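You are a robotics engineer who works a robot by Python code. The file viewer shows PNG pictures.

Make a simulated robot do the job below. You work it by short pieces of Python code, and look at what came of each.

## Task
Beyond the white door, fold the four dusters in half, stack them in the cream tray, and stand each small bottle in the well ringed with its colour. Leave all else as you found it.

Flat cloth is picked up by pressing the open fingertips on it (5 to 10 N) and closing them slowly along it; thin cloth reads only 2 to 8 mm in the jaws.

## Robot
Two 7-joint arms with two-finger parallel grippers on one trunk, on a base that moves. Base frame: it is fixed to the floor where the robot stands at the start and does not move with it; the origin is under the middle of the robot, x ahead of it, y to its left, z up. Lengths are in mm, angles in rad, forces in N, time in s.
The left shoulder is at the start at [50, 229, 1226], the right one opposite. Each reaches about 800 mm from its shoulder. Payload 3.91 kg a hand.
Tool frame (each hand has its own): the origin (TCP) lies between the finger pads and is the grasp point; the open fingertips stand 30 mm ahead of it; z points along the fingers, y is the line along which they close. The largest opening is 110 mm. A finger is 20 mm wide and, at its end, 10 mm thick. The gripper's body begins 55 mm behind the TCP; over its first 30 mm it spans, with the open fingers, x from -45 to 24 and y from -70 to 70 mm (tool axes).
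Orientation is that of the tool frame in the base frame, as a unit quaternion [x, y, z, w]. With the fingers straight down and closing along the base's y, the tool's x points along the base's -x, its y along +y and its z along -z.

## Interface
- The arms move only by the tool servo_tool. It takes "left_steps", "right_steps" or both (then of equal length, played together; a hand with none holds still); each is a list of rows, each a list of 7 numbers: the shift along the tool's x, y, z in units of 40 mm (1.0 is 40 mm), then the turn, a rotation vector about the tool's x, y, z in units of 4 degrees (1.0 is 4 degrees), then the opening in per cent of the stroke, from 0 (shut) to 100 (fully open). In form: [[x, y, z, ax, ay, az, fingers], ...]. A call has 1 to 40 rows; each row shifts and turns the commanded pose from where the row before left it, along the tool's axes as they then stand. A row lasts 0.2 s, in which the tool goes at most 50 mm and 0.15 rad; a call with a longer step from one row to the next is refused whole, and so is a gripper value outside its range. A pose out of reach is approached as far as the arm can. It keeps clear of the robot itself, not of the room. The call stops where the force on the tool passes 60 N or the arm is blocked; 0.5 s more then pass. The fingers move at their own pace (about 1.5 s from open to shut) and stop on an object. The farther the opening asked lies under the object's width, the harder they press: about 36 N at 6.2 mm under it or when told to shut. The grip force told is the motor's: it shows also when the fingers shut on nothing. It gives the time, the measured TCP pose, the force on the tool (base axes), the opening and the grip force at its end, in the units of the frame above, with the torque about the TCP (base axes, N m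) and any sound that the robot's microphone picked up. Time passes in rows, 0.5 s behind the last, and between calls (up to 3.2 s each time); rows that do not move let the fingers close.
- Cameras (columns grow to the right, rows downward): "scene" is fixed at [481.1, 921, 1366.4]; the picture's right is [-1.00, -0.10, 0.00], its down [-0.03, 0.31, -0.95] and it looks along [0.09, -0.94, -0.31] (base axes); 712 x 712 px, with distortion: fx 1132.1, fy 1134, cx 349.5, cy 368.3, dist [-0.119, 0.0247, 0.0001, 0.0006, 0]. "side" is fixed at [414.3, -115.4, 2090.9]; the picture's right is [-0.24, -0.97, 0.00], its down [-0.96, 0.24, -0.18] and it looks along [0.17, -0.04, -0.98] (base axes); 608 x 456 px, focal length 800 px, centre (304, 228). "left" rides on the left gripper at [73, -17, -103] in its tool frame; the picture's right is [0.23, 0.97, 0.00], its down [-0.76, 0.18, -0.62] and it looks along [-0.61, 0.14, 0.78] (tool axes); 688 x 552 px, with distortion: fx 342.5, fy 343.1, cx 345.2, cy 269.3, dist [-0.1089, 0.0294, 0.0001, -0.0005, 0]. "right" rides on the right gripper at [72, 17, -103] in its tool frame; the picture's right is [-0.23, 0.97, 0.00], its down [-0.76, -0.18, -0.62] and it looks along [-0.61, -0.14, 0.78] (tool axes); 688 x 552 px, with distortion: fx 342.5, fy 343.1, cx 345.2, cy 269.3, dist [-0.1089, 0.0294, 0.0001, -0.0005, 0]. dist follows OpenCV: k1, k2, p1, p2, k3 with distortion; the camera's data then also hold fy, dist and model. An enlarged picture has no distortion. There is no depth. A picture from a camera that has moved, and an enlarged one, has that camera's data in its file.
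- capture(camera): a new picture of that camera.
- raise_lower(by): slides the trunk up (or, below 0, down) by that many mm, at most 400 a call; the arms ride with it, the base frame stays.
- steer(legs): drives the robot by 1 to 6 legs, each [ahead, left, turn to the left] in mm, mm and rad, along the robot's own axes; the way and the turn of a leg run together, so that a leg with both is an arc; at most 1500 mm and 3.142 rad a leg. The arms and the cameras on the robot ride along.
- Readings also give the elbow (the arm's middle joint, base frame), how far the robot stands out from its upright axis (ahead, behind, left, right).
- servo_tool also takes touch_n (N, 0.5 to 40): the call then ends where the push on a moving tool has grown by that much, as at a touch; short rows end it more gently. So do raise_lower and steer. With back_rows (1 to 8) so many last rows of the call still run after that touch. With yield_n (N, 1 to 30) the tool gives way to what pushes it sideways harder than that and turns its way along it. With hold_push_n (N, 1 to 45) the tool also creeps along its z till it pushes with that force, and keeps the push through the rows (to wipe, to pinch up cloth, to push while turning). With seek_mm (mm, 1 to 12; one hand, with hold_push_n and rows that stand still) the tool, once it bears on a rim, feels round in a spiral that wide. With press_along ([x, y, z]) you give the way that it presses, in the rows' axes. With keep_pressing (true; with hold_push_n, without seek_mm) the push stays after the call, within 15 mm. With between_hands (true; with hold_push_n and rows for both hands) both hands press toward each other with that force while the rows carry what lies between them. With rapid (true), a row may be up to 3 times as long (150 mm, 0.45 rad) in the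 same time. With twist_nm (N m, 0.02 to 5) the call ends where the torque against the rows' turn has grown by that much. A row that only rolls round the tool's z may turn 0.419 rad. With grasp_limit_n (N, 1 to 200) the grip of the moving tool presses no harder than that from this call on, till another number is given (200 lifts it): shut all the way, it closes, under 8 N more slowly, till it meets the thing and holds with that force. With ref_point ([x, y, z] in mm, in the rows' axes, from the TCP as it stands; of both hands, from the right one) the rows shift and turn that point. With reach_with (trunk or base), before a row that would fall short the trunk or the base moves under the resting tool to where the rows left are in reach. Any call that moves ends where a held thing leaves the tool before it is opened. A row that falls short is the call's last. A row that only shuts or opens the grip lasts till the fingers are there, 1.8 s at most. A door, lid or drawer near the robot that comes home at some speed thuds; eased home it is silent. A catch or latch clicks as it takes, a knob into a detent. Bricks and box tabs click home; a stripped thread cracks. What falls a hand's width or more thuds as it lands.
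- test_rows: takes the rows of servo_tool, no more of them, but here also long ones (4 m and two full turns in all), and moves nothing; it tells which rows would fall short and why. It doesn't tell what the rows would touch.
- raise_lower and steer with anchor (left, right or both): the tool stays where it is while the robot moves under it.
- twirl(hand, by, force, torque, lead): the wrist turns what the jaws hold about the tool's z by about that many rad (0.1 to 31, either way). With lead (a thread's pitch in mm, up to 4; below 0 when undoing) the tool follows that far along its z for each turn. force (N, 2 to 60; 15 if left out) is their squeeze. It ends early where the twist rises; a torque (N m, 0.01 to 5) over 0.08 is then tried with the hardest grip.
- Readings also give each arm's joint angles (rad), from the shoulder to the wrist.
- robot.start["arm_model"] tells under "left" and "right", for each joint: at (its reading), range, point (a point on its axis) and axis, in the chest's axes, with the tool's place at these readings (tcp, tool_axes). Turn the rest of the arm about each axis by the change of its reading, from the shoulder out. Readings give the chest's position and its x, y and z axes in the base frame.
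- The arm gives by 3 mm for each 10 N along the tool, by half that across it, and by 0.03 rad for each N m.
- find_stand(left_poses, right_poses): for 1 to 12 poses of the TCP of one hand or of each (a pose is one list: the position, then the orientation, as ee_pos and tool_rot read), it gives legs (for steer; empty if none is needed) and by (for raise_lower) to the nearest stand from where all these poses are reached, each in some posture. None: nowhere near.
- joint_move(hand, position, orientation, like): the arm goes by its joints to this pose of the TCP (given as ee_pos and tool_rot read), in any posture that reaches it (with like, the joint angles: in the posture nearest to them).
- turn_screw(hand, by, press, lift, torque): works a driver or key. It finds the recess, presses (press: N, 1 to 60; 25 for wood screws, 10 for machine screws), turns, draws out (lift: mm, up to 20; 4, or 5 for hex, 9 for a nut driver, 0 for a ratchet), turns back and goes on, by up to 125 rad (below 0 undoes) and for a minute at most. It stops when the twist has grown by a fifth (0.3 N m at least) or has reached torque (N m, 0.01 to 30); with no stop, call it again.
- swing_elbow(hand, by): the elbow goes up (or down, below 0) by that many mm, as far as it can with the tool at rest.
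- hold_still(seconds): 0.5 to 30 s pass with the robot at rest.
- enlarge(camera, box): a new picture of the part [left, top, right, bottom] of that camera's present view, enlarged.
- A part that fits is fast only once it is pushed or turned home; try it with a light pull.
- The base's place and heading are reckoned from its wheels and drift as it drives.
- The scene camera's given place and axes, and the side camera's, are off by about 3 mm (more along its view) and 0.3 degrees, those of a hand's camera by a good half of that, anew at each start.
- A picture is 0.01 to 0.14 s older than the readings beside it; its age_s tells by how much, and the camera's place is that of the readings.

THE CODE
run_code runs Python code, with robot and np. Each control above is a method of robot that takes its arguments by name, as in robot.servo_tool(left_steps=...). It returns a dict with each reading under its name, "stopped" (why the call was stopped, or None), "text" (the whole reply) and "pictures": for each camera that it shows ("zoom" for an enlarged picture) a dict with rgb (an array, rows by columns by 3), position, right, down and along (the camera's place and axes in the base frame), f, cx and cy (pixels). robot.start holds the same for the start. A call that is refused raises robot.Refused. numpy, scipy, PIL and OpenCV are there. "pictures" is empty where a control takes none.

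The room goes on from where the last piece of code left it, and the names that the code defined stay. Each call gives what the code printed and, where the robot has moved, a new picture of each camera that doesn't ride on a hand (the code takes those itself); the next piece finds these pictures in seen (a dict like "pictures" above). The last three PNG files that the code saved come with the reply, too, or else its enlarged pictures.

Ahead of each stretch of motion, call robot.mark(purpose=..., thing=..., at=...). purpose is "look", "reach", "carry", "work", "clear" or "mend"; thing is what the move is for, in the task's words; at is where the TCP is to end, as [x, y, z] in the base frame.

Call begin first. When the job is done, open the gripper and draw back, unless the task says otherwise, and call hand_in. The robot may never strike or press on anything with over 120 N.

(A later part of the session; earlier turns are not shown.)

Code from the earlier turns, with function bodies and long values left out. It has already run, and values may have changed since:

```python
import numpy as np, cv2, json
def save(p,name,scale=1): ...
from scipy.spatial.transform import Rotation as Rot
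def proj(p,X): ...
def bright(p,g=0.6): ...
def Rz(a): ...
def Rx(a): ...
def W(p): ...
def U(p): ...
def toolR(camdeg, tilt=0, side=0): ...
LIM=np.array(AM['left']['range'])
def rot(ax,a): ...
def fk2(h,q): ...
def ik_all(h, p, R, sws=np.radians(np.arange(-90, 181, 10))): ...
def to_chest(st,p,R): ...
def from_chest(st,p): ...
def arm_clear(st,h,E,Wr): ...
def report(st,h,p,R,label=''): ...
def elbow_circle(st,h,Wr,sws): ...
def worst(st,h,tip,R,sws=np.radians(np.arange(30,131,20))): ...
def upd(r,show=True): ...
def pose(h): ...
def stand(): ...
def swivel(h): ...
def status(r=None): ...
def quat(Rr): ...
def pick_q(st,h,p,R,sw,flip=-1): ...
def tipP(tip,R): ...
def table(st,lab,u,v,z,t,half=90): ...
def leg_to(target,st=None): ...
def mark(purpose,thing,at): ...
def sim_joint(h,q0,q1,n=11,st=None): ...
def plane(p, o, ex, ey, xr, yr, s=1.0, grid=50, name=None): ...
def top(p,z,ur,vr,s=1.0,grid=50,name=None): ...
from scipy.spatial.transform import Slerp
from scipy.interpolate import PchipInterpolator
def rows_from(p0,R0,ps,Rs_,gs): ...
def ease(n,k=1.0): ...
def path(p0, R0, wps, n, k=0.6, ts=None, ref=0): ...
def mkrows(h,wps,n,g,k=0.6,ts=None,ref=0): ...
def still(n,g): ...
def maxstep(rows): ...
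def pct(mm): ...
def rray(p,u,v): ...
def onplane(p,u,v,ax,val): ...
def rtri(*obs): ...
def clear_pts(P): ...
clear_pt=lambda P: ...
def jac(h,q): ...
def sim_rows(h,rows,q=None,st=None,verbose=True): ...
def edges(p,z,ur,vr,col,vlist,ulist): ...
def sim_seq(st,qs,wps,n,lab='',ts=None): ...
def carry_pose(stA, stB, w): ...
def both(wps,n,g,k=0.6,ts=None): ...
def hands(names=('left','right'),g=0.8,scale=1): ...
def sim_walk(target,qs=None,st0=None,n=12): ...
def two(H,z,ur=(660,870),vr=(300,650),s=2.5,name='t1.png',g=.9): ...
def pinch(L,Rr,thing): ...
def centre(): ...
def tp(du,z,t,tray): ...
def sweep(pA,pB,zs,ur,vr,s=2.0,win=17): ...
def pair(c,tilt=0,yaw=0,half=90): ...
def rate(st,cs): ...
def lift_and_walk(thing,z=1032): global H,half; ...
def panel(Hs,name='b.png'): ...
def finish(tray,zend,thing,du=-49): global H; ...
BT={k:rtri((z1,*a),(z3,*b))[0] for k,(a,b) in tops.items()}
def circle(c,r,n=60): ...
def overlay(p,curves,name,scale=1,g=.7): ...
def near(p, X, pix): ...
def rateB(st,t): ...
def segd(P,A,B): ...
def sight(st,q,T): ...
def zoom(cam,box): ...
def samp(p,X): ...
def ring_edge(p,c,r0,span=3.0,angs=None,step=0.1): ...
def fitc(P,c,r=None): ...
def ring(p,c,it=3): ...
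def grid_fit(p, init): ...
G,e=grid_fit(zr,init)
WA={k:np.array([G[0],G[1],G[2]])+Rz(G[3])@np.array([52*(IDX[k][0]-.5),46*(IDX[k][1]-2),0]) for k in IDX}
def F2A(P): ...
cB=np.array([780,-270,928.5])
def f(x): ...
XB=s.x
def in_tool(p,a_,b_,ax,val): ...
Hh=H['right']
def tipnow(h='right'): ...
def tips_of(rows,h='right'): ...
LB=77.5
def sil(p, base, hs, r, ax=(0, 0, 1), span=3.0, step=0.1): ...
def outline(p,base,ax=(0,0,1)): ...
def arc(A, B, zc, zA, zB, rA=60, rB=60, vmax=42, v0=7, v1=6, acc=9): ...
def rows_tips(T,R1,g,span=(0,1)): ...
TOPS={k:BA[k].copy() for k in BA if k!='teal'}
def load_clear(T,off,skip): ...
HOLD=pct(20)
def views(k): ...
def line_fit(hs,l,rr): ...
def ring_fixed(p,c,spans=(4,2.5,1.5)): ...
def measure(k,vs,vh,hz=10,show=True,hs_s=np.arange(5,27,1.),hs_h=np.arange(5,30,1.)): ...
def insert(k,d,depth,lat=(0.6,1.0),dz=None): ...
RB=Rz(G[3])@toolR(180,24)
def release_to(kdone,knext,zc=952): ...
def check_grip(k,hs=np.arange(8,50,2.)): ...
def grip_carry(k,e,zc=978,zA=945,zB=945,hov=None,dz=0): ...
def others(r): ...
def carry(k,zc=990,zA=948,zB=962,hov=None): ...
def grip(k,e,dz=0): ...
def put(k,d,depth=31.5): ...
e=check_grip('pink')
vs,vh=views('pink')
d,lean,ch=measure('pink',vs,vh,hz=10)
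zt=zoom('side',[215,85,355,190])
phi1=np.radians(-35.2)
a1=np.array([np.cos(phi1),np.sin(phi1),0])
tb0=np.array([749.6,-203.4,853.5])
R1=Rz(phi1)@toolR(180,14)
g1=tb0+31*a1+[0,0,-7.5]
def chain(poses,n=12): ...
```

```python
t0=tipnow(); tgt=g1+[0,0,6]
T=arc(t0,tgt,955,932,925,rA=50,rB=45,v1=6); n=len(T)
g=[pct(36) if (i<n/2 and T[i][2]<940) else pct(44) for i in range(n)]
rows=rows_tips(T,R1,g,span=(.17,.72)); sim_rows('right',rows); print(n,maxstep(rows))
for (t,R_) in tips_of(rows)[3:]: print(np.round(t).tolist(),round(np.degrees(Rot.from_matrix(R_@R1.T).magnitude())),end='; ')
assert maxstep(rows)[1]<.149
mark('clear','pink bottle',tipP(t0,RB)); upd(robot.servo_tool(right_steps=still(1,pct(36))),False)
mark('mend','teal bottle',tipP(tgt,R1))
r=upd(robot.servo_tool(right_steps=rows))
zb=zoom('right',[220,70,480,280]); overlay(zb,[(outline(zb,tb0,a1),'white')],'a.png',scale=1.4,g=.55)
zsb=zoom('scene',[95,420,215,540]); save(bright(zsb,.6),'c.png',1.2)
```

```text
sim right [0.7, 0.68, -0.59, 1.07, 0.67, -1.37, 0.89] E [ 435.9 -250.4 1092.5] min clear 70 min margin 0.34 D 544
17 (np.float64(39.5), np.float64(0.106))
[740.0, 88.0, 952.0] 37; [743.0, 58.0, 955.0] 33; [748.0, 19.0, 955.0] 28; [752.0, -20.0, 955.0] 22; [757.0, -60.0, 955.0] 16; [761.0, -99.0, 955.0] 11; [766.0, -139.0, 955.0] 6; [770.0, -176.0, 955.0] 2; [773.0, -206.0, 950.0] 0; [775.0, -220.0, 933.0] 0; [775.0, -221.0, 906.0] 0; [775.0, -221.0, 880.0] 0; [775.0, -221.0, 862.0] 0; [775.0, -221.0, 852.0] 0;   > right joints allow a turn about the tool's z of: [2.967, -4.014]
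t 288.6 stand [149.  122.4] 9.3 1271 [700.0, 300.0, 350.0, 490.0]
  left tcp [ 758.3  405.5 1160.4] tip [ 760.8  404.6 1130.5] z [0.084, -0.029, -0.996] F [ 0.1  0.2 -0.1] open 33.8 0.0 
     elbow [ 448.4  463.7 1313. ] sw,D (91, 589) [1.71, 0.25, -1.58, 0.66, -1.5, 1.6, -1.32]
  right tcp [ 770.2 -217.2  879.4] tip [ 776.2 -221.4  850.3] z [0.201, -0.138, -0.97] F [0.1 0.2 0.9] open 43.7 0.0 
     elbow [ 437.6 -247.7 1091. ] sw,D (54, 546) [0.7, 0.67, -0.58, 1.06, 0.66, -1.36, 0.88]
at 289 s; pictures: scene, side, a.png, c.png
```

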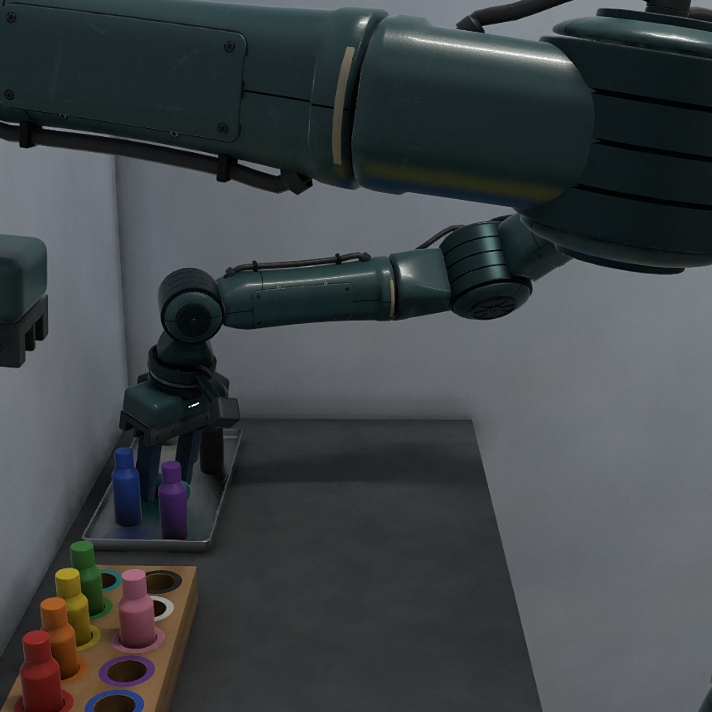

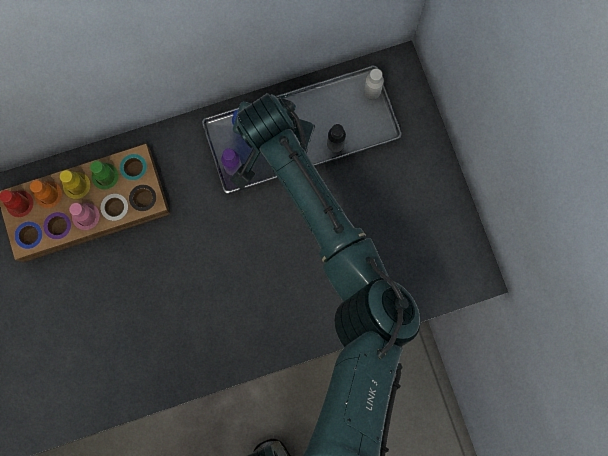

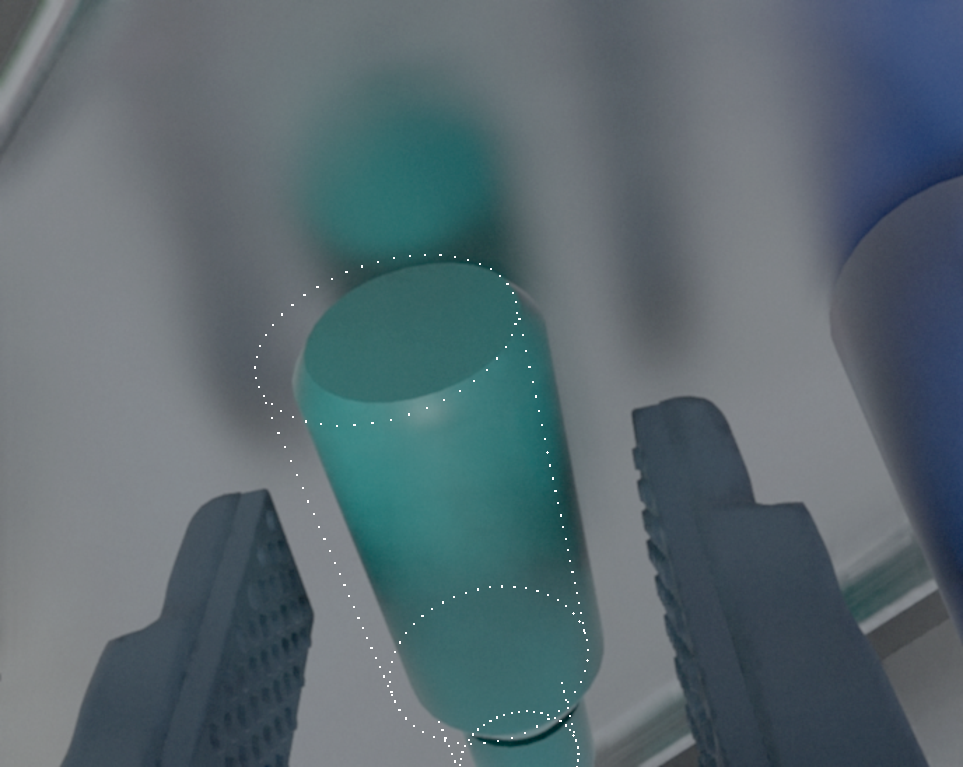

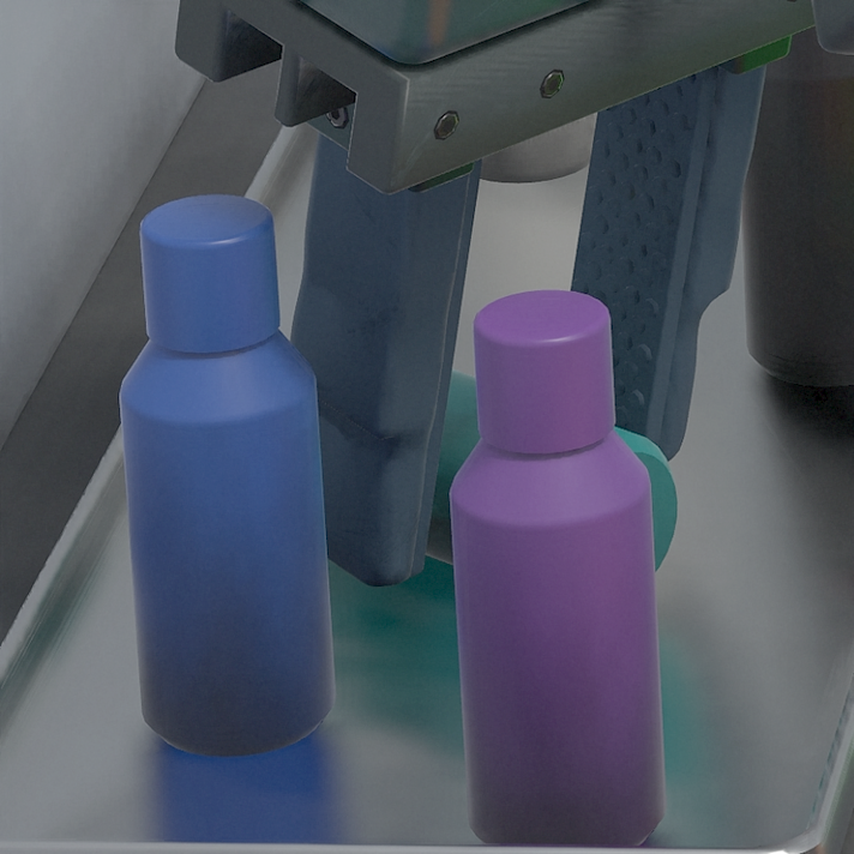

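```python
def lying(p,b,ax,hs=np.arange(6,48,2.)):
    b=np.array(b,float); ax=np.array(ax,float)
    for sp in(5,2,1.2):
        l,rr,n=sil(p,b,hs,13.9,ax=ax,span=sp); x,wd,fr=line_fit(hs,l,rr); nh=np.cross([0,0,1],ax); k_=1/(nh@n)
        b=b+nh*x[0]*k_; ax=ax+nh*x[1]*k_; ax/=np.linalg.norm(ax)
    print('base',b,'heading',round(np.degrees(np.arctan2(ax[1],ax[0])),1),'dr',round(wd,2),'used',round(fr,2)); return b,ax
tb1,a1b=lying(zb,tb0,a1)
p_,R_=pose('right'); bt=R_.T@(tb1+31*a1b-p_); print('axis in tool',bt)
def A2F(P): return cB+Rz(-XB[3])@(np.array(P)-XB[:3])
cn=p_+R_@[9,29,30]; f_=onplane(zsb,383/1.2,586/1.2,1,A2F(cn)[1]); print('corner arm',cn,'->F',A2F(cn),'seen',f_)
print('blue foot',onplane(zsb,240/1.2,756/1.2,1,BT['blue'][1]+12),'blue top',onplane(zsb,207/1.2,220/1.2,1,BT['blue'][1]))
print('body corner',onplane(zsb,388/1.2,192/1.2,1,A2F(p_+R_@[24,70,-55])[1]),A2F(p_+R_@[24,70,-55]))
overlay(zb,[(outline(zb,tb1,a1b),'white')],'a.png',scale=1.2,g=.55)
```

```text
base [ 751.2 -201.1  853.5] heading -35.4 dr -0.3 used 1.0
axis in tool [ 0.3  2.1 26.6]
corner arm [ 785.7 -192.6  848.2] ->F [ 782.7 -204.   858.5] seen [ 784.6 -204.   856.8]
blue foot [ 798.6 -164.3  848.1] blue top [ 800.9 -176.3  927.6]
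body corner [ 769.  -150.2  942.9] [ 778.5 -150.2  937.4]
at 289 s; pictures: a.png
```

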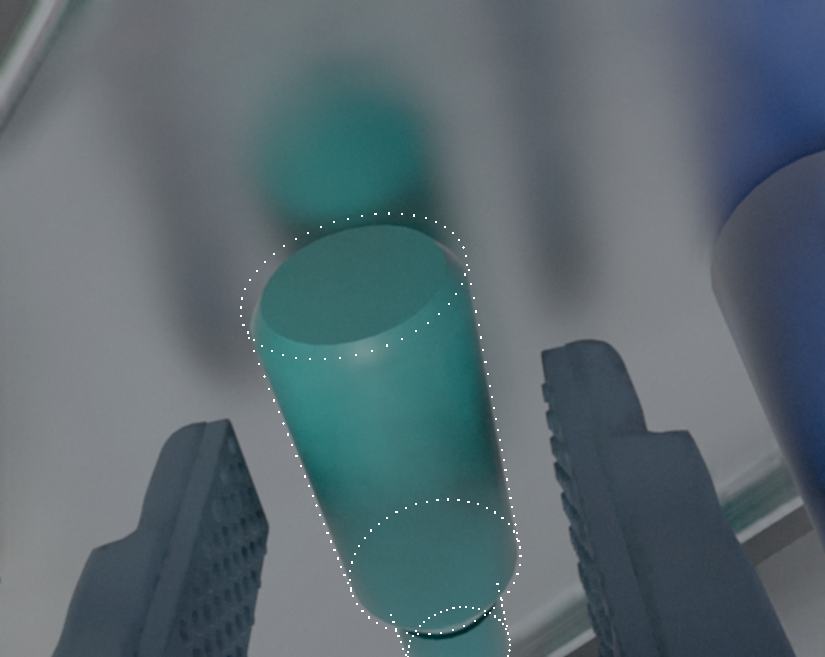

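```python
p_,R_=pose('right'); tgt=tipnow()+1.1*R_[:,1]+[0,0,-5.3]
rows=mkrows('right',[(tgt,R_)],3,[pct(40),pct(36),pct(31)],ref=30,k=0)+still(1,HOLD)
mark('mend','teal bottle',tipP(tgt,R_))
r=upd(robot.servo_tool(right_steps=rows,grasp_limit_n=14),False); print('grip',r['right_opening'],r['right_gripper_force'],U(r['right_wrist_force']),tipnow()); others(r)
zb=zoom('right',[220,70,480,280]); save(bright(zb,.6),'a.png',1.2)
def endq(poses,n=8):
    p,R=pose('right'); q=None; out=[]
    for t,R_ in poses:
        ps,Rs_=path(p,R,[(t,R_)],n,0,None,30); rows=rows_from(p,R,ps,Rs_,[30]*n); q=sim_rows('right',rows,q,verbose=False); p,R=ps[-1],Rs_[-1]
        out.append((round(float(min((q-LIM[:,0]).min(),(LIM[:,1]-q).min())),2),round(arm_clear(stand(),'right',*fk2('right',q)[3:]))))
    return out
for c in((620,-120),(620,-170),(610,-220)):
  for ph in(-70,-80,-90):
    Y=Rz(np.radians(ph)); g2=np.r_[c,843.]
    print(c,ph,endq([(g2+[0,0,25],Y@toolR(180,14)),(g2,Y@toolR(180,14)),(g2+[0,0,4],Y@toolR(180,-50)),(g2+[0,0,50],Y@toolR(180,-50))]),'wrist',np.round(g2-220*(Y@toolR(180,-50))[:,2]))
```

```text
grip 27.0 11.2 [-0.  -0.2  0.9] [ 776.7 -220.2  845.6]
(620, -120) -70 [(0.17, 180), (0.24, 184), (0.2, 124), (0.14, 124)] wrist [ 678. -278.  984.]
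(620, -120) -80 [(0.12, 190), (0.19, 190), (0.29, 147), (0.23, 147)] wrist [ 649. -286.  984.]
(620, -120) -90 [(0.07, 181), (0.14, 181), (0.38, 145), (0.32, 145)] wrist [ 620. -289.  984.]
(620, -170) -70 [(0.24, 148), (0.31, 153), (0.18, 105), (0.11, 105)] wrist [ 678. -328.  984.]
(620, -170) -80 [(0.18, 159), (0.25, 163), (0.26, 97), (0.2, 97)] wrist [ 649. -336.  984.]
(620, -170) -90 [(0.13, 170), (0.2, 174), (0.34, 95), (0.29, 95)] wrist [ 620. -339.  984.]
(610, -220) -70 [(0.33, 116), (0.39, 121), (0.15, 55), (0.09, 55)] wrist [ 668. -378.  984.]
(610, -220) -80 [(0.27, 127), (0.33, 132), (0.23, 47), (0.17, 47)] wrist [ 639. -386.  984.]
(610, -220) -90 [(0.21, 137), (0.27, 142), (0.31, 45), (0.26, 45)] wrist [ 610. -389.  984.]
at 290 s; pictures: scene, side, a.png
```

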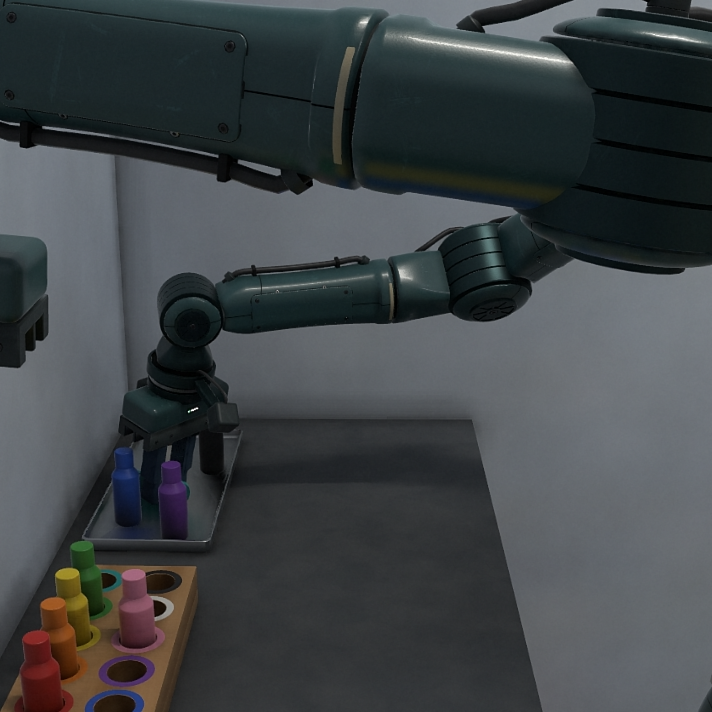

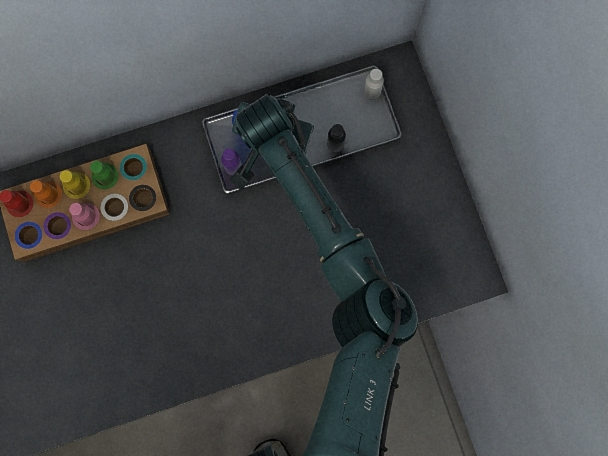

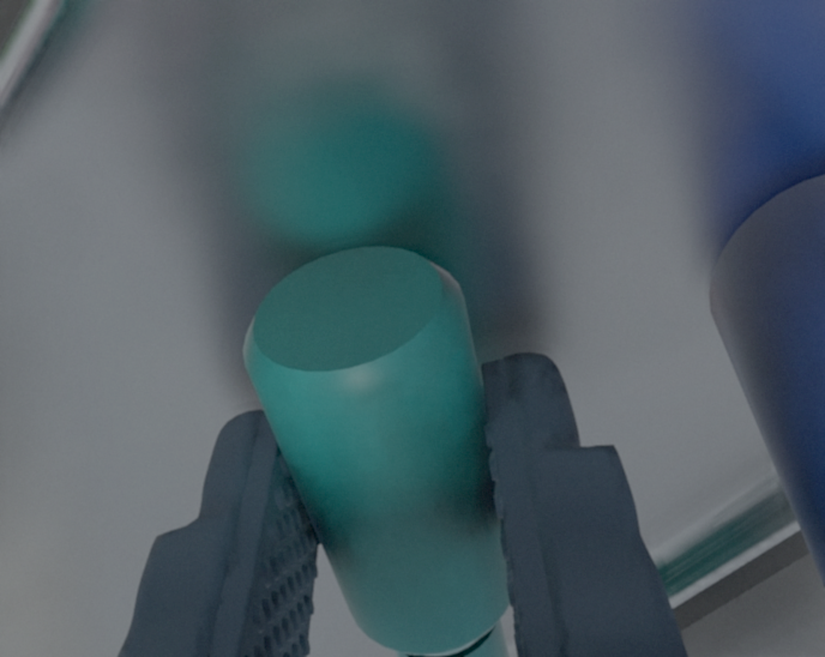

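```python
assert 24.5<r['right_opening']<28.5
phi2=np.radians(-85); a2=np.array([np.cos(phi2),np.sin(phi2),0]); Y2=Rz(phi2); R2a=Y2@toolR(180,14)
tgt=np.array([610,-185,852.])
T=arc(tipnow(),tgt,885,862,862,rA=35,rB=40,vmax=24,v0=5,v1=4,acc=5)
rows=rows_tips(T,R2a,HOLD,span=(.15,.97)); sim_rows('right',rows); print(len(T),maxstep(rows),np.round(T).tolist())
assert maxstep(rows)[1]<.149
mark('mend','teal bottle',tipP(tgt-[0,0,10],R2a))
r=upd(robot.servo_tool(right_steps=rows),False); print(r['stopped'],r['right_opening'],tipnow()); others(r)
assert r['stopped'] is None and r['right_opening']>24.5
t0=tipnow(); T=np.array([t0-[0,0,z] for z in(2.5,5,7,9,10.5,12,13.5,15,16.5,18)])
r=upd(robot.servo_tool(right_steps=rows_tips(T,pose('right')[1],HOLD),touch_n=3))
zb=zoom('right',[220,70,480,280]); save(bright(zb,.6),'a.png',1.2)
S0=robot.capture(camera='scene')['pictures']['scene']; c=proj(S0,W(A2F(tipnow())+[0,0,25]))[0]; zsb=zoom('scene',[c[0]-60,c[1]-60,c[0]+60,c[1]+60]); save(bright(zsb,.6),'c.png',1.2)
```

```text
sim right [0.25, 0.73, -0.39, 1.74, 0.55, -1.79, 2.01] E [ 343.3 -281.7 1047.5] min clear 68 min margin 0.2 D 424
13 (np.float64(22.5), np.float64(0.122)) [[777.0, -220.0, 853.0], [777.0, -220.0, 864.0], [770.0, -219.0, 878.0], [751.0, -215.0, 885.0], [728.0, -210.0, 885.0], [706.0, -205.0, 885.0], [684.0, -201.0, 885.0], [661.0, -196.0, 885.0], [639.0, -191.0, 885.0], [621.0, -187.0, 880.0], [611.0, -185.0, 869.0], [610.0, -185.0, 858.0], [610.0, -185.0, 852.0]]
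None 26.8 [ 610.4 -184.6  851.6]
STOPPED: stopped in row 7 (right hand): the force on the tool changed by as much as was asked; the commanded pose now lies on the row's line, as far along as the tool got
  > right joints allow a turn about the tool's z of: [1.745, -5.411]
  > stopped in row 7 (right hand): the force on the tool changed by as much as was asked; the commanded pose now lies on the row's line, as far along as the tool got
t 294.8 stand [148.9 122.5] 9.3 1272 [700.0, 300.0, 350.0, 500.0]
  left tcp [ 758.1  405.6 1160.3] tip [ 760.7  404.8 1130.4] z [0.084, -0.029, -0.996] F [-0.  -0.1 -0.3] open 33.8 0.1 
     elbow [ 448.5  464.6 1313. ] sw,D (91, 588) [1.71, 0.25, -1.58, 0.66, -1.5, 1.6, -1.32]
  right tcp [ 609.8 -176.9  870.8] tip [ 610.5 -184.1  841.7] z [0.023, -0.239, -0.971] F [-0.1  0.2  1.1] open 26.8 10.8 
     elbow [ 344.7 -281.3 1047.8] sw,D (53, 430) [0.25, 0.73, -0.41, 1.71, 0.55, -1.75, 2.02]
at 295 s; pictures: scene, side, a.png, c.png
```

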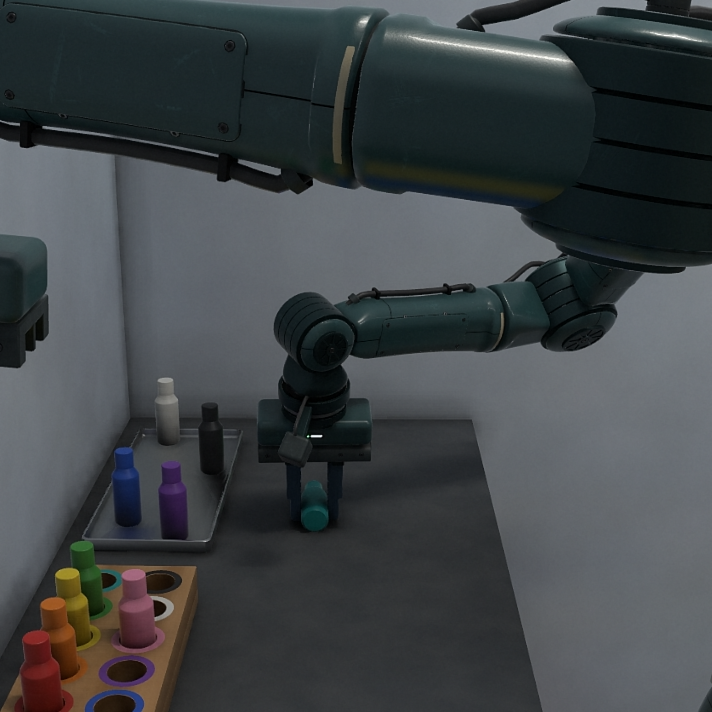

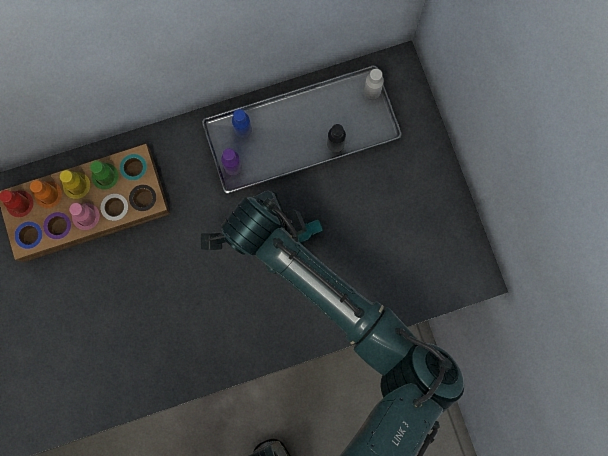

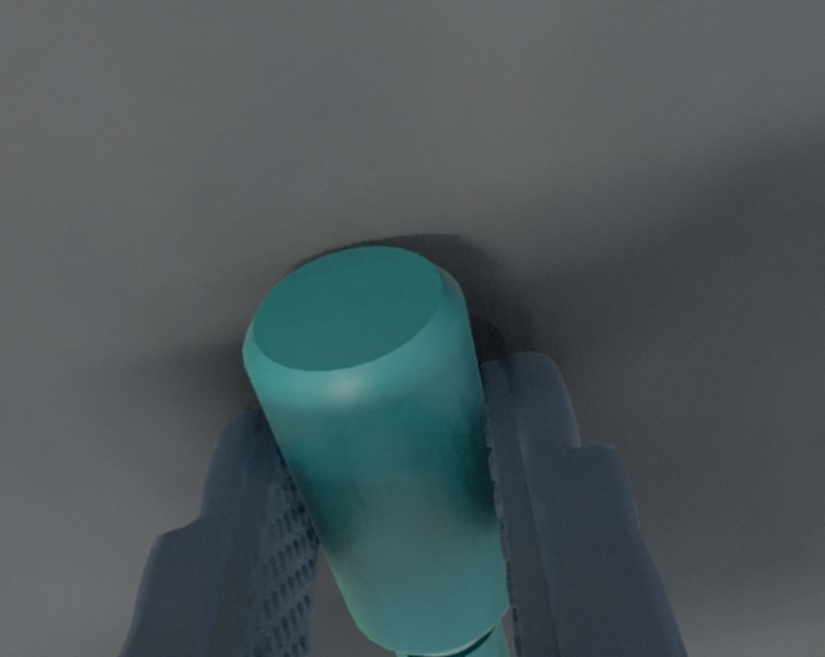

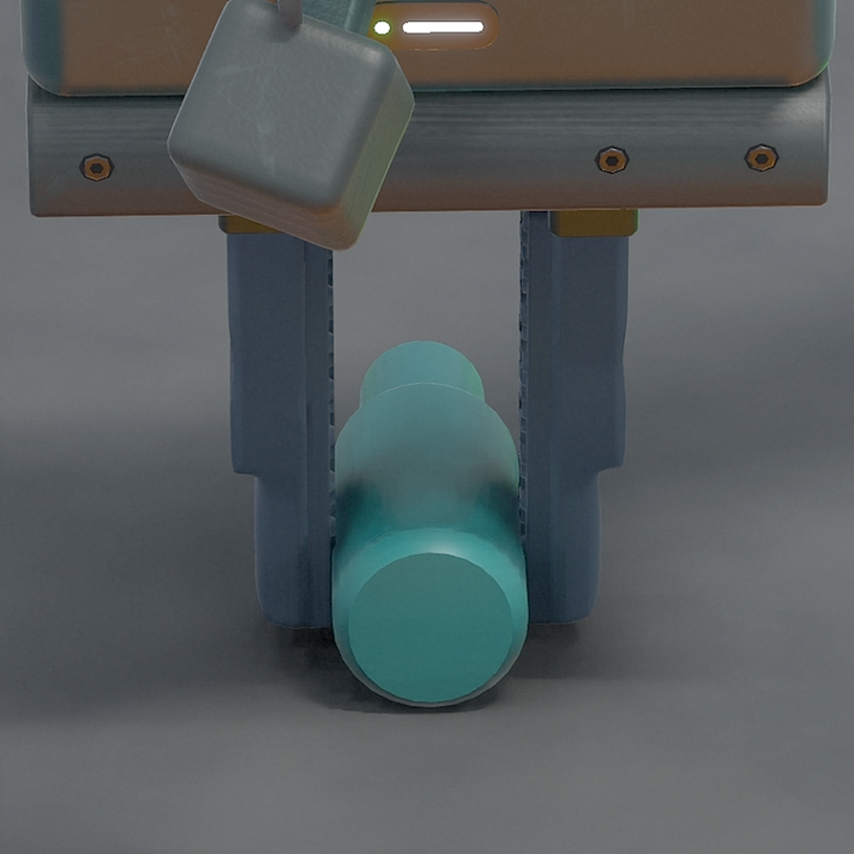

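```python
t0=tipnow(); ZB2=t0[2]-5.7; tb2=np.r_[(t0-31.5*a2)[:2],ZB2+14]
R2b=Y2@toolR(180,-50); tgt=t0+3.5*a2; tgt[2]=ZB2+13.5
n=11; s_=ease(n,.6); T=np.array([t0+(tgt-t0)*x for x in s_]); T[:,2]=t0[2]+(tgt[2]-t0[2])*np.sqrt(s_)
p0,R0=pose('right'); Rs_=Slerp([0,1],Rot.from_matrix([R0,R2b]))(np.clip(s_,0,1)).as_matrix()
rows=still(1,pct(37))+rows_from(p0,R0,[x-30*R[:,2] for x,R in zip(T,Rs_)],list(Rs_),[pct(37)]*n)
print(maxstep(rows),[round(t[2]-ZB2-10*abs(R[2,0]),1) for t,R in tips_of(rows)]); sim_rows('right',rows)
assert maxstep(rows)[1]<.149
mark('mend','teal bottle',tipP(tgt,R2b))
r=upd(robot.servo_tool(right_steps=rows))
zb=zoom('right',[220,70,480,280]); overlay(zb,[(outline(zb,tb2,a2),'white')],'a.png',scale=1.3,g=.55)
zsb=zoom('scene',[c[0]-45,c[1]-25,c[0]+45,c[1]+65]); save(bright(zsb,.55),'c.png',1.2)
```

```text
(np.float64(4.2), np.float64(0.131)) [np.float64(3.3), np.float64(5.6), np.float64(7.4), np.float64(9.3), np.float64(8.9), np.float64(8.4), np.float64(7.8), np.float64(7.2), np.float64(6.7), np.float64(6.3), np.float64(6.0), np.float64(5.8)]
sim right [0.22, 0.71, 0.07, 1.06, 1.5, -1.71, 1.28] E [ 337.4 -283.3 1046.9] min clear 77 min margin 0.26 D 546
  > right joints allow a turn about the tool's z of: [1.745, -4.189]
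t 297.8 stand [149.  122.4] 9.3 1272 [700.0, 300.0, 350.0, 610.0]
  left tcp [ 758.2  405.6 1160.4] tip [ 760.8  404.7 1130.5] z [0.084, -0.029, -0.996] F [-0.1  0.2 -0.2] open 33.8 0.1 
     elbow [ 448.5  464.6 1313. ] sw,D (91, 588) [1.71, 0.25, -1.58, 0.66, -1.5, 1.6, -1.32]
  right tcp [ 612.5 -210.2  868.7] tip [ 610.6 -187.3  849.4] z [-0.063, 0.764, -0.642] F [-0.1  0.6  0.5] open 36.9 0.0 
     elbow [ 338.7 -279.9 1043.8] sw,D (44, 545) [0.22, 0.69, 0.1, 1.07, 1.48, -1.71, 1.28]
at 298 s; pictures: scene, side, a.png, c.png
```

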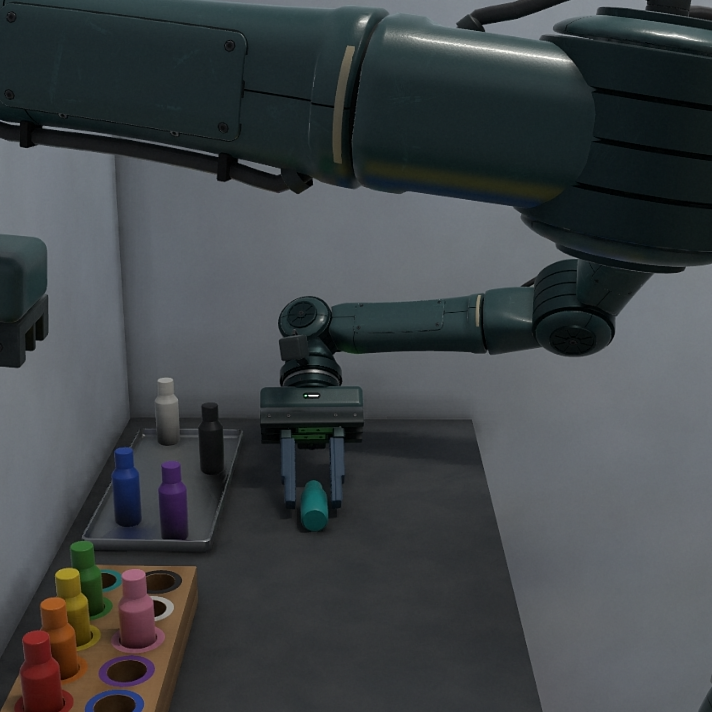

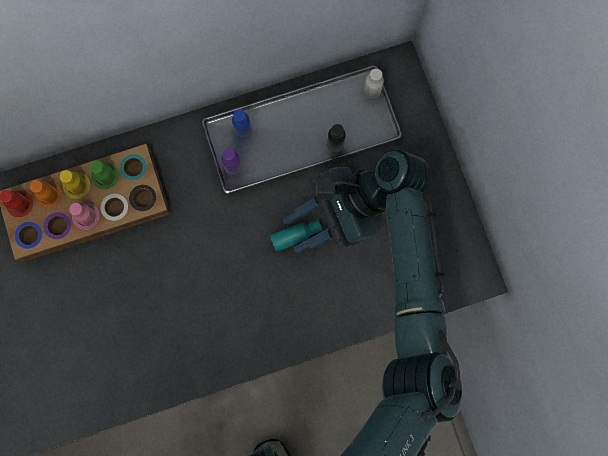

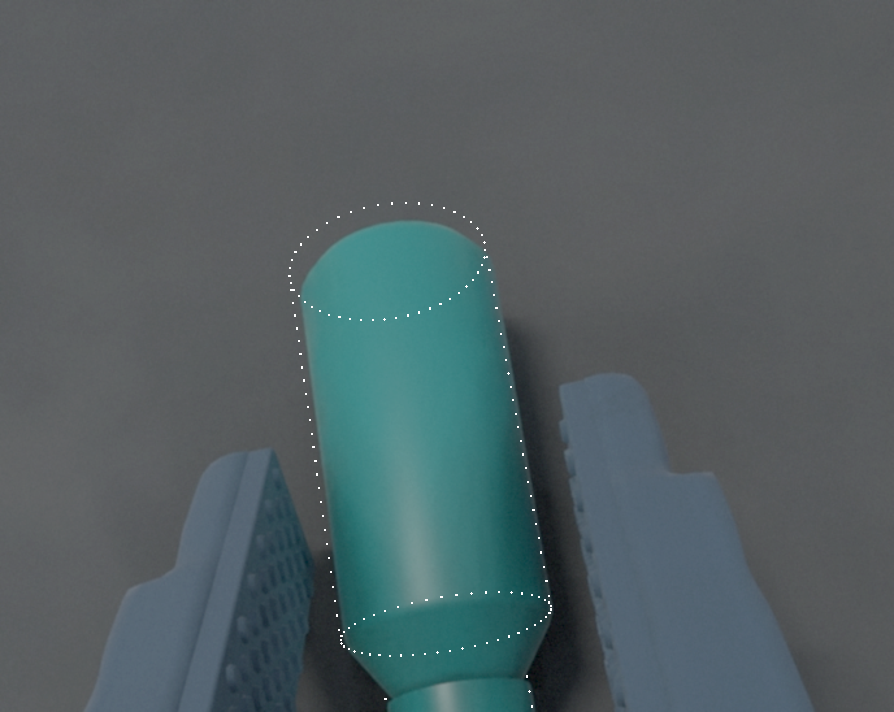

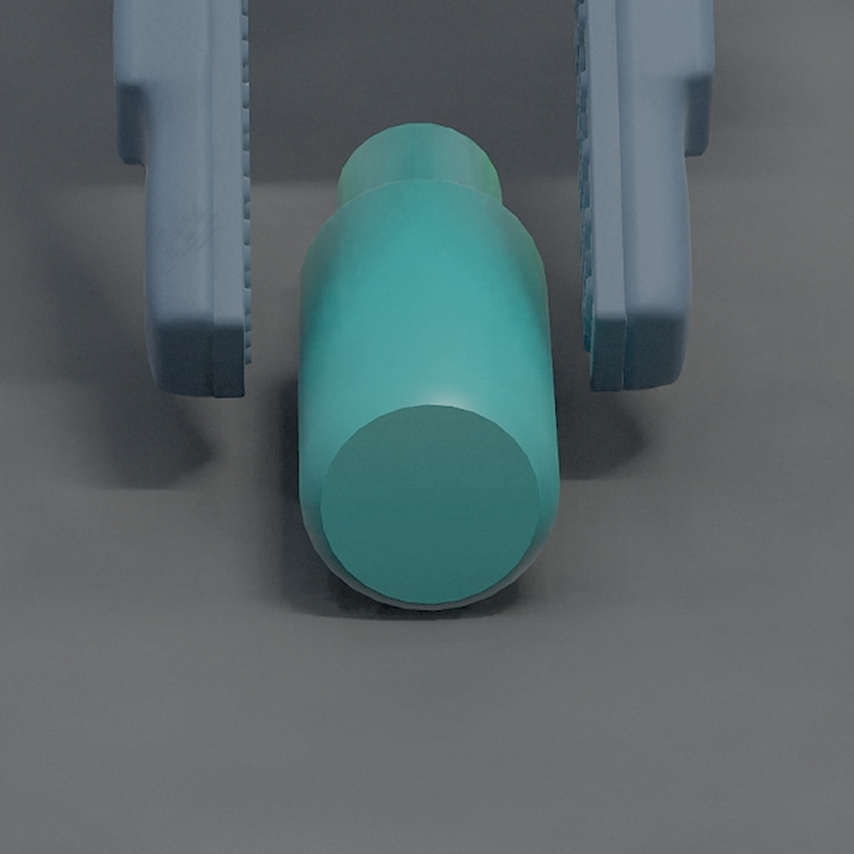

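```python
vb=A2F(tb2)[1]
bc=onplane(zsb,430/1.2,504/1.2,1,vb); print('base centre',bc)
for a_,b_ in((230,397),(607,390)): print('low corner over bench',onplane(zsb,a_/1.2,b_/1.2,1,vb-35-5)[2]-(bc[2]-14))
tb3,a3=lying(zb,tb2,a2); p_,R_=pose('right'); print('axis in tool',R_.T@(tb3+42*a3-p_))
```

```text
base centre [ 606.3 -159.4  860. ]
low corner over bench 7.42014797388822
low corner over bench 8.61269490895586
base [ 608.7 -152.6  850. ] heading -85.6 dr -0.05 used 1.0
axis in tool [-4.2  0.7 24.1]
at 298 s; pictures: none, as the robot has not moved
```

```python
p_,R_=pose('right'); tgt=tipnow()-1.0*a2+[0,0,-3.8]-0.3*R_[:,1]
rows=mkrows('right',[(tgt,R_)],2,[pct(34),pct(31)],ref=30,k=0)+still(1,HOLD)
mark('mend','teal bottle',tipP(tgt,R_))
r=upd(robot.servo_tool(right_steps=rows,grasp_limit_n=16),False); print('grip',r['right_opening'],r['right_gripper_force'],U(r['right_wrist_force']),tipnow()); others(r)
zb=zoom('right',[220,70,480,280]); tb3,a3=lying(zb,tb3,a3); overlay(zb,[(outline(zb,tb3,a3),'white')],'a.png',scale=1.1,g=.55)
p_,R_=pose('right'); at=R_.T@a3; bt=R_.T@(tb3-tipnow()); print('axis',at,'base from tip (tool)',bt)
R3=Rz(G[3])@toolR(180,40); w=R3@at; R3=Rot.from_rotvec(np.cross(w,[0,0,1])).as_matrix()@R3; print('axis at R3',R3@at,'base off',R3@bt)
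HULL=np.array([[x,y,z] for x in(-45,-10,24) for y in(-70,-35,0,35,70) for z in(-85,-130)]+[[-75,y,z] for y in(-30,30) for z in(-125,-185)]+[[72+x,17+y,-140+z] for x in(-22,25) for y in(-22,22) for z in(-22,22)]+[[x,y,z] for x in(-10,10) for y in(-29,29) for z in(0,-30,-60)],float)
def obst(P,skip=()):
    d=[P[:,2]-837]
    def box(lo,hi): return np.linalg.norm(np.maximum(0,np.maximum(np.array(lo)-P,P-np.array(hi))),axis=1)
    d+=[box((703,-10,800),(818,232,872)),box((705,-410,800),(838,-105,852)),852-P[:,0]]
    for k,c in TOPS.items():
        if k not in skip: d.append(np.hypot(np.maximum(0,np.linalg.norm(P[:,:2]-c[:2],axis=1)-14),np.maximum(0,P[:,2]-c[2])))
    return np.min(d,0)
tgt3=WA['teal']+[-1.5,-1.8,7]-R3@bt
t0=tipnow(); wps=[t0,t0+[0,3,22],np.array([632,-120,925.]),np.array([700,-25,968.]),np.r_[tgt3[:2]+[-18,-3],962],np.r_[tgt3[:2],938],tgt3]
sg=np.r_[0,np.cumsum([np.linalg.norm(b-a_)**.6 for a_,b in zip(wps[:-1],wps[1:])])]; sg/=sg[-1]; n=28
T=PchipInterpolator(sg,np.array(wps))(ease(n,.25)); rows=rows_tips(T,R3,HOLD,span=(.06,.86)); print(maxstep(rows)); sim_rows('right',rows)
for t,R in tips_of(rows):
    B=np.array([t+R@(bt+h*at) for h in(10,30,50,66)]); print(np.round(t).tolist(),'hand',round(obst(t+HULL@R.T).min()),'bottle',round(obst(B).min()-14))
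```

```text
grip 26.8 13.2 [0.3 0.9 1. ] [ 610.  -187.3  845.9]
base [ 609.2 -152.6  850. ] heading -87.4 dr -0.25 used 0.81
axis [-0.6 -0.  -0.8] base from tip (tool) [25.4  2.1 23.9]
axis at R3 [ 0. -0.  1.] base off [ -4.1   0.6 -34.7]
(np.float64(21.6), np.float64(0.139))
sim right [0.71, 0.51, -0.89, 1.51, 0.27, -1.23, 0.91] E [ 446.1 -200.  1069.3] min clear 78 min margin 0.28 D 471
[610.0, -187.0, 852.0] hand 7 bottle 5
[610.0, -186.0, 859.0] hand 14 bottle 12
[610.0, -185.0, 866.0] hand 21 bottle 19
[611.0, -181.0, 875.0] hand 29 bottle 27
[612.0, -174.0, 884.0] hand 38 bottle 35
[616.0, -164.0, 894.0] hand 47 bottle 44
[620.0, -151.0, 904.0] hand 57 bottle 53
[625.0, -137.0, 914.0] hand 66 bottle 61
[631.0, -123.0, 923.0] hand 72 bottle 68
[637.0, -110.0, 931.0] hand 72 bottle 74
[645.0, -95.0, 940.0] hand 77 bottle 75
[655.0, -79.0, 949.0] hand 85 bottle 76
[666.0, -63.0, 956.0] hand 90 bottle 79
[677.0, -48.0, 963.0] hand 87 bottle 72
[689.0, -35.0, 967.0] hand 87 bottle 67
[701.0, -24.0, 968.0] hand 89 bottle 63
[715.0, -14.0, 968.0] hand 82 bottle 60
[731.0, -4.0, 967.0] hand 67 bottle 59
[746.0, 5.0, 966.0] hand 55 bottle 50
[760.0, 11.0, 964.0] hand 43 bottle 36
[771.0, 15.0, 963.0] hand 34 bottle 28
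[780.0, 17.0, 959.0] hand 27 bottle 23
[787.0, 18.0, 952.0] hand 18 bottle 21
[792.0, 19.0, 943.0] hand 9 bottle 20
[792.0, 19.0, 935.0] hand 6 bottle 20
[792.0, 19.0, 928.0] hand 6 bottle 17
[792.0, 19.0, 920.0] hand 6 bottle 10
[792.0, 19.0, 913.0] hand 6 bottle 3
at 299 s; pictures: scene, side, a.png
```

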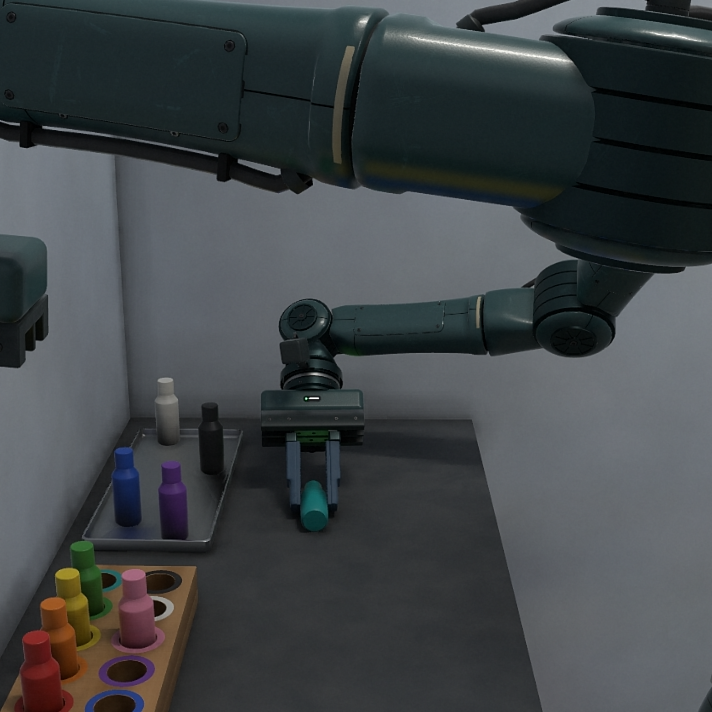

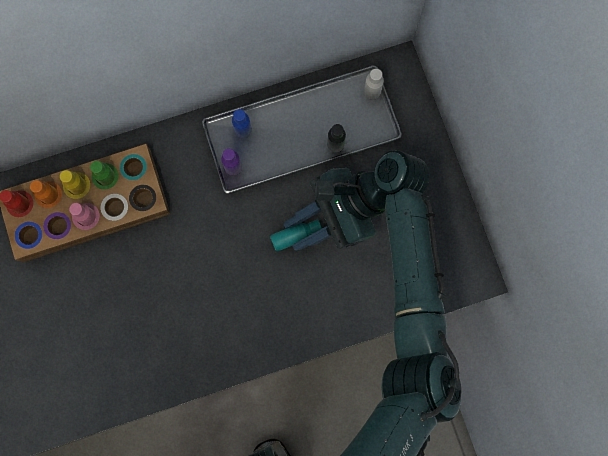

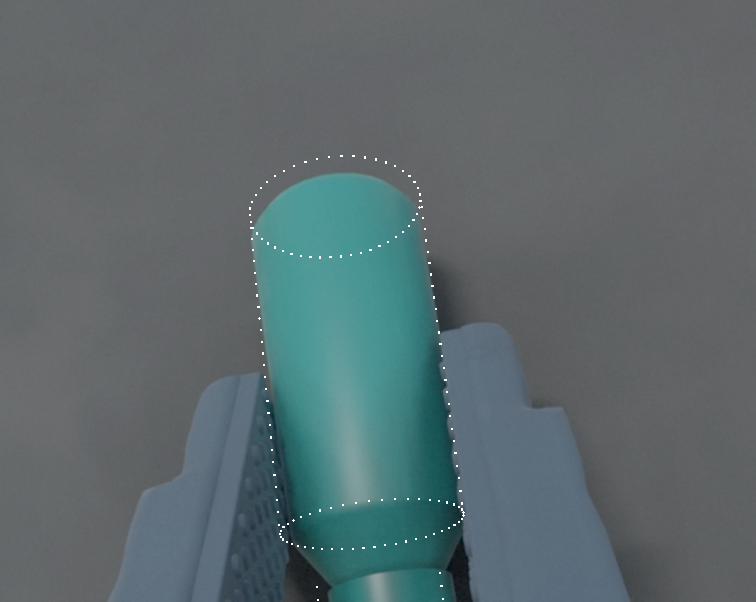

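```python
at[1]=0; at/=np.linalg.norm(at); bt[1]=1.0
R3=Rz(G[3])@toolR(180,40); w=R3@at; R3=Rot.from_rotvec(np.cross(w,[0,0,1])).as_matrix()@R3; print(R3@at,R3@bt,R3[:,2])
tgt3=WA['teal']+[-2,-2.2,8]-R3@bt
t0=tipnow(); wps=[t0,t0+[0,3,22],np.array([632,-120,925.]),np.array([700,-27,968.]),np.r_[tgt3[:2]+[-18,-5],962],np.r_[tgt3[:2],938],tgt3]
sg=np.r_[0,np.cumsum([np.linalg.norm(b-a_)**.6 for a_,b in zip(wps[:-1],wps[1:])])]; sg/=sg[-1]; n=28
T=PchipInterpolator(sg,np.array(wps))(ease(n,.25)); rows=rows_tips(T,R3,HOLD,span=(.05,.86)); print(maxstep(rows)); assert maxstep(rows)[1]<.149
mark('carry','teal bottle',tipP(tgt3,R3))
r=upd(robot.servo_tool(right_steps=rows))
vs,vh=views('teal'); DW=np.array([-2,-1.7])
save(bright(vs,.6),'a.png',1.3); save(bright(vh,.6),'b.png',1.3)
```

```text
[0. 0. 1.] [ -4.1   0.9 -34.7] [ 0.6  0.  -0.8]
(np.float64(21.3), np.float64(0.136))
  > right joints allow a turn about the tool's z of: [2.793, -4.887]
t 305.1 stand [149.1 122.5] 9.3 1272 [700.0, 300.0, 350.0, 440.0]
  left tcp [ 758.3  405.5 1160.4] tip [ 760.8  404.6 1130.5] z [0.084, -0.029, -0.996] F [ 0.   0.  -0.2] open 33.8 0.1 
     elbow [ 448.5  464.6 1313. ] sw,D (91, 588) [1.71, 0.25, -1.58, 0.66, -1.5, 1.6, -1.32]
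  right tcp [772.9  18.3 935.8] tip [792.1  18.9 912.8] z [0.64, 0.021, -0.768] F [0.5 0.2 1. ] open 26.8 12.7 
     elbow [ 443.3 -202.  1066. ] sw,D (53, 470) [0.69, 0.52, -0.86, 1.52, 0.3, -1.2, 0.9]
at 305 s; pictures: scene, side, a.png, b.png
```

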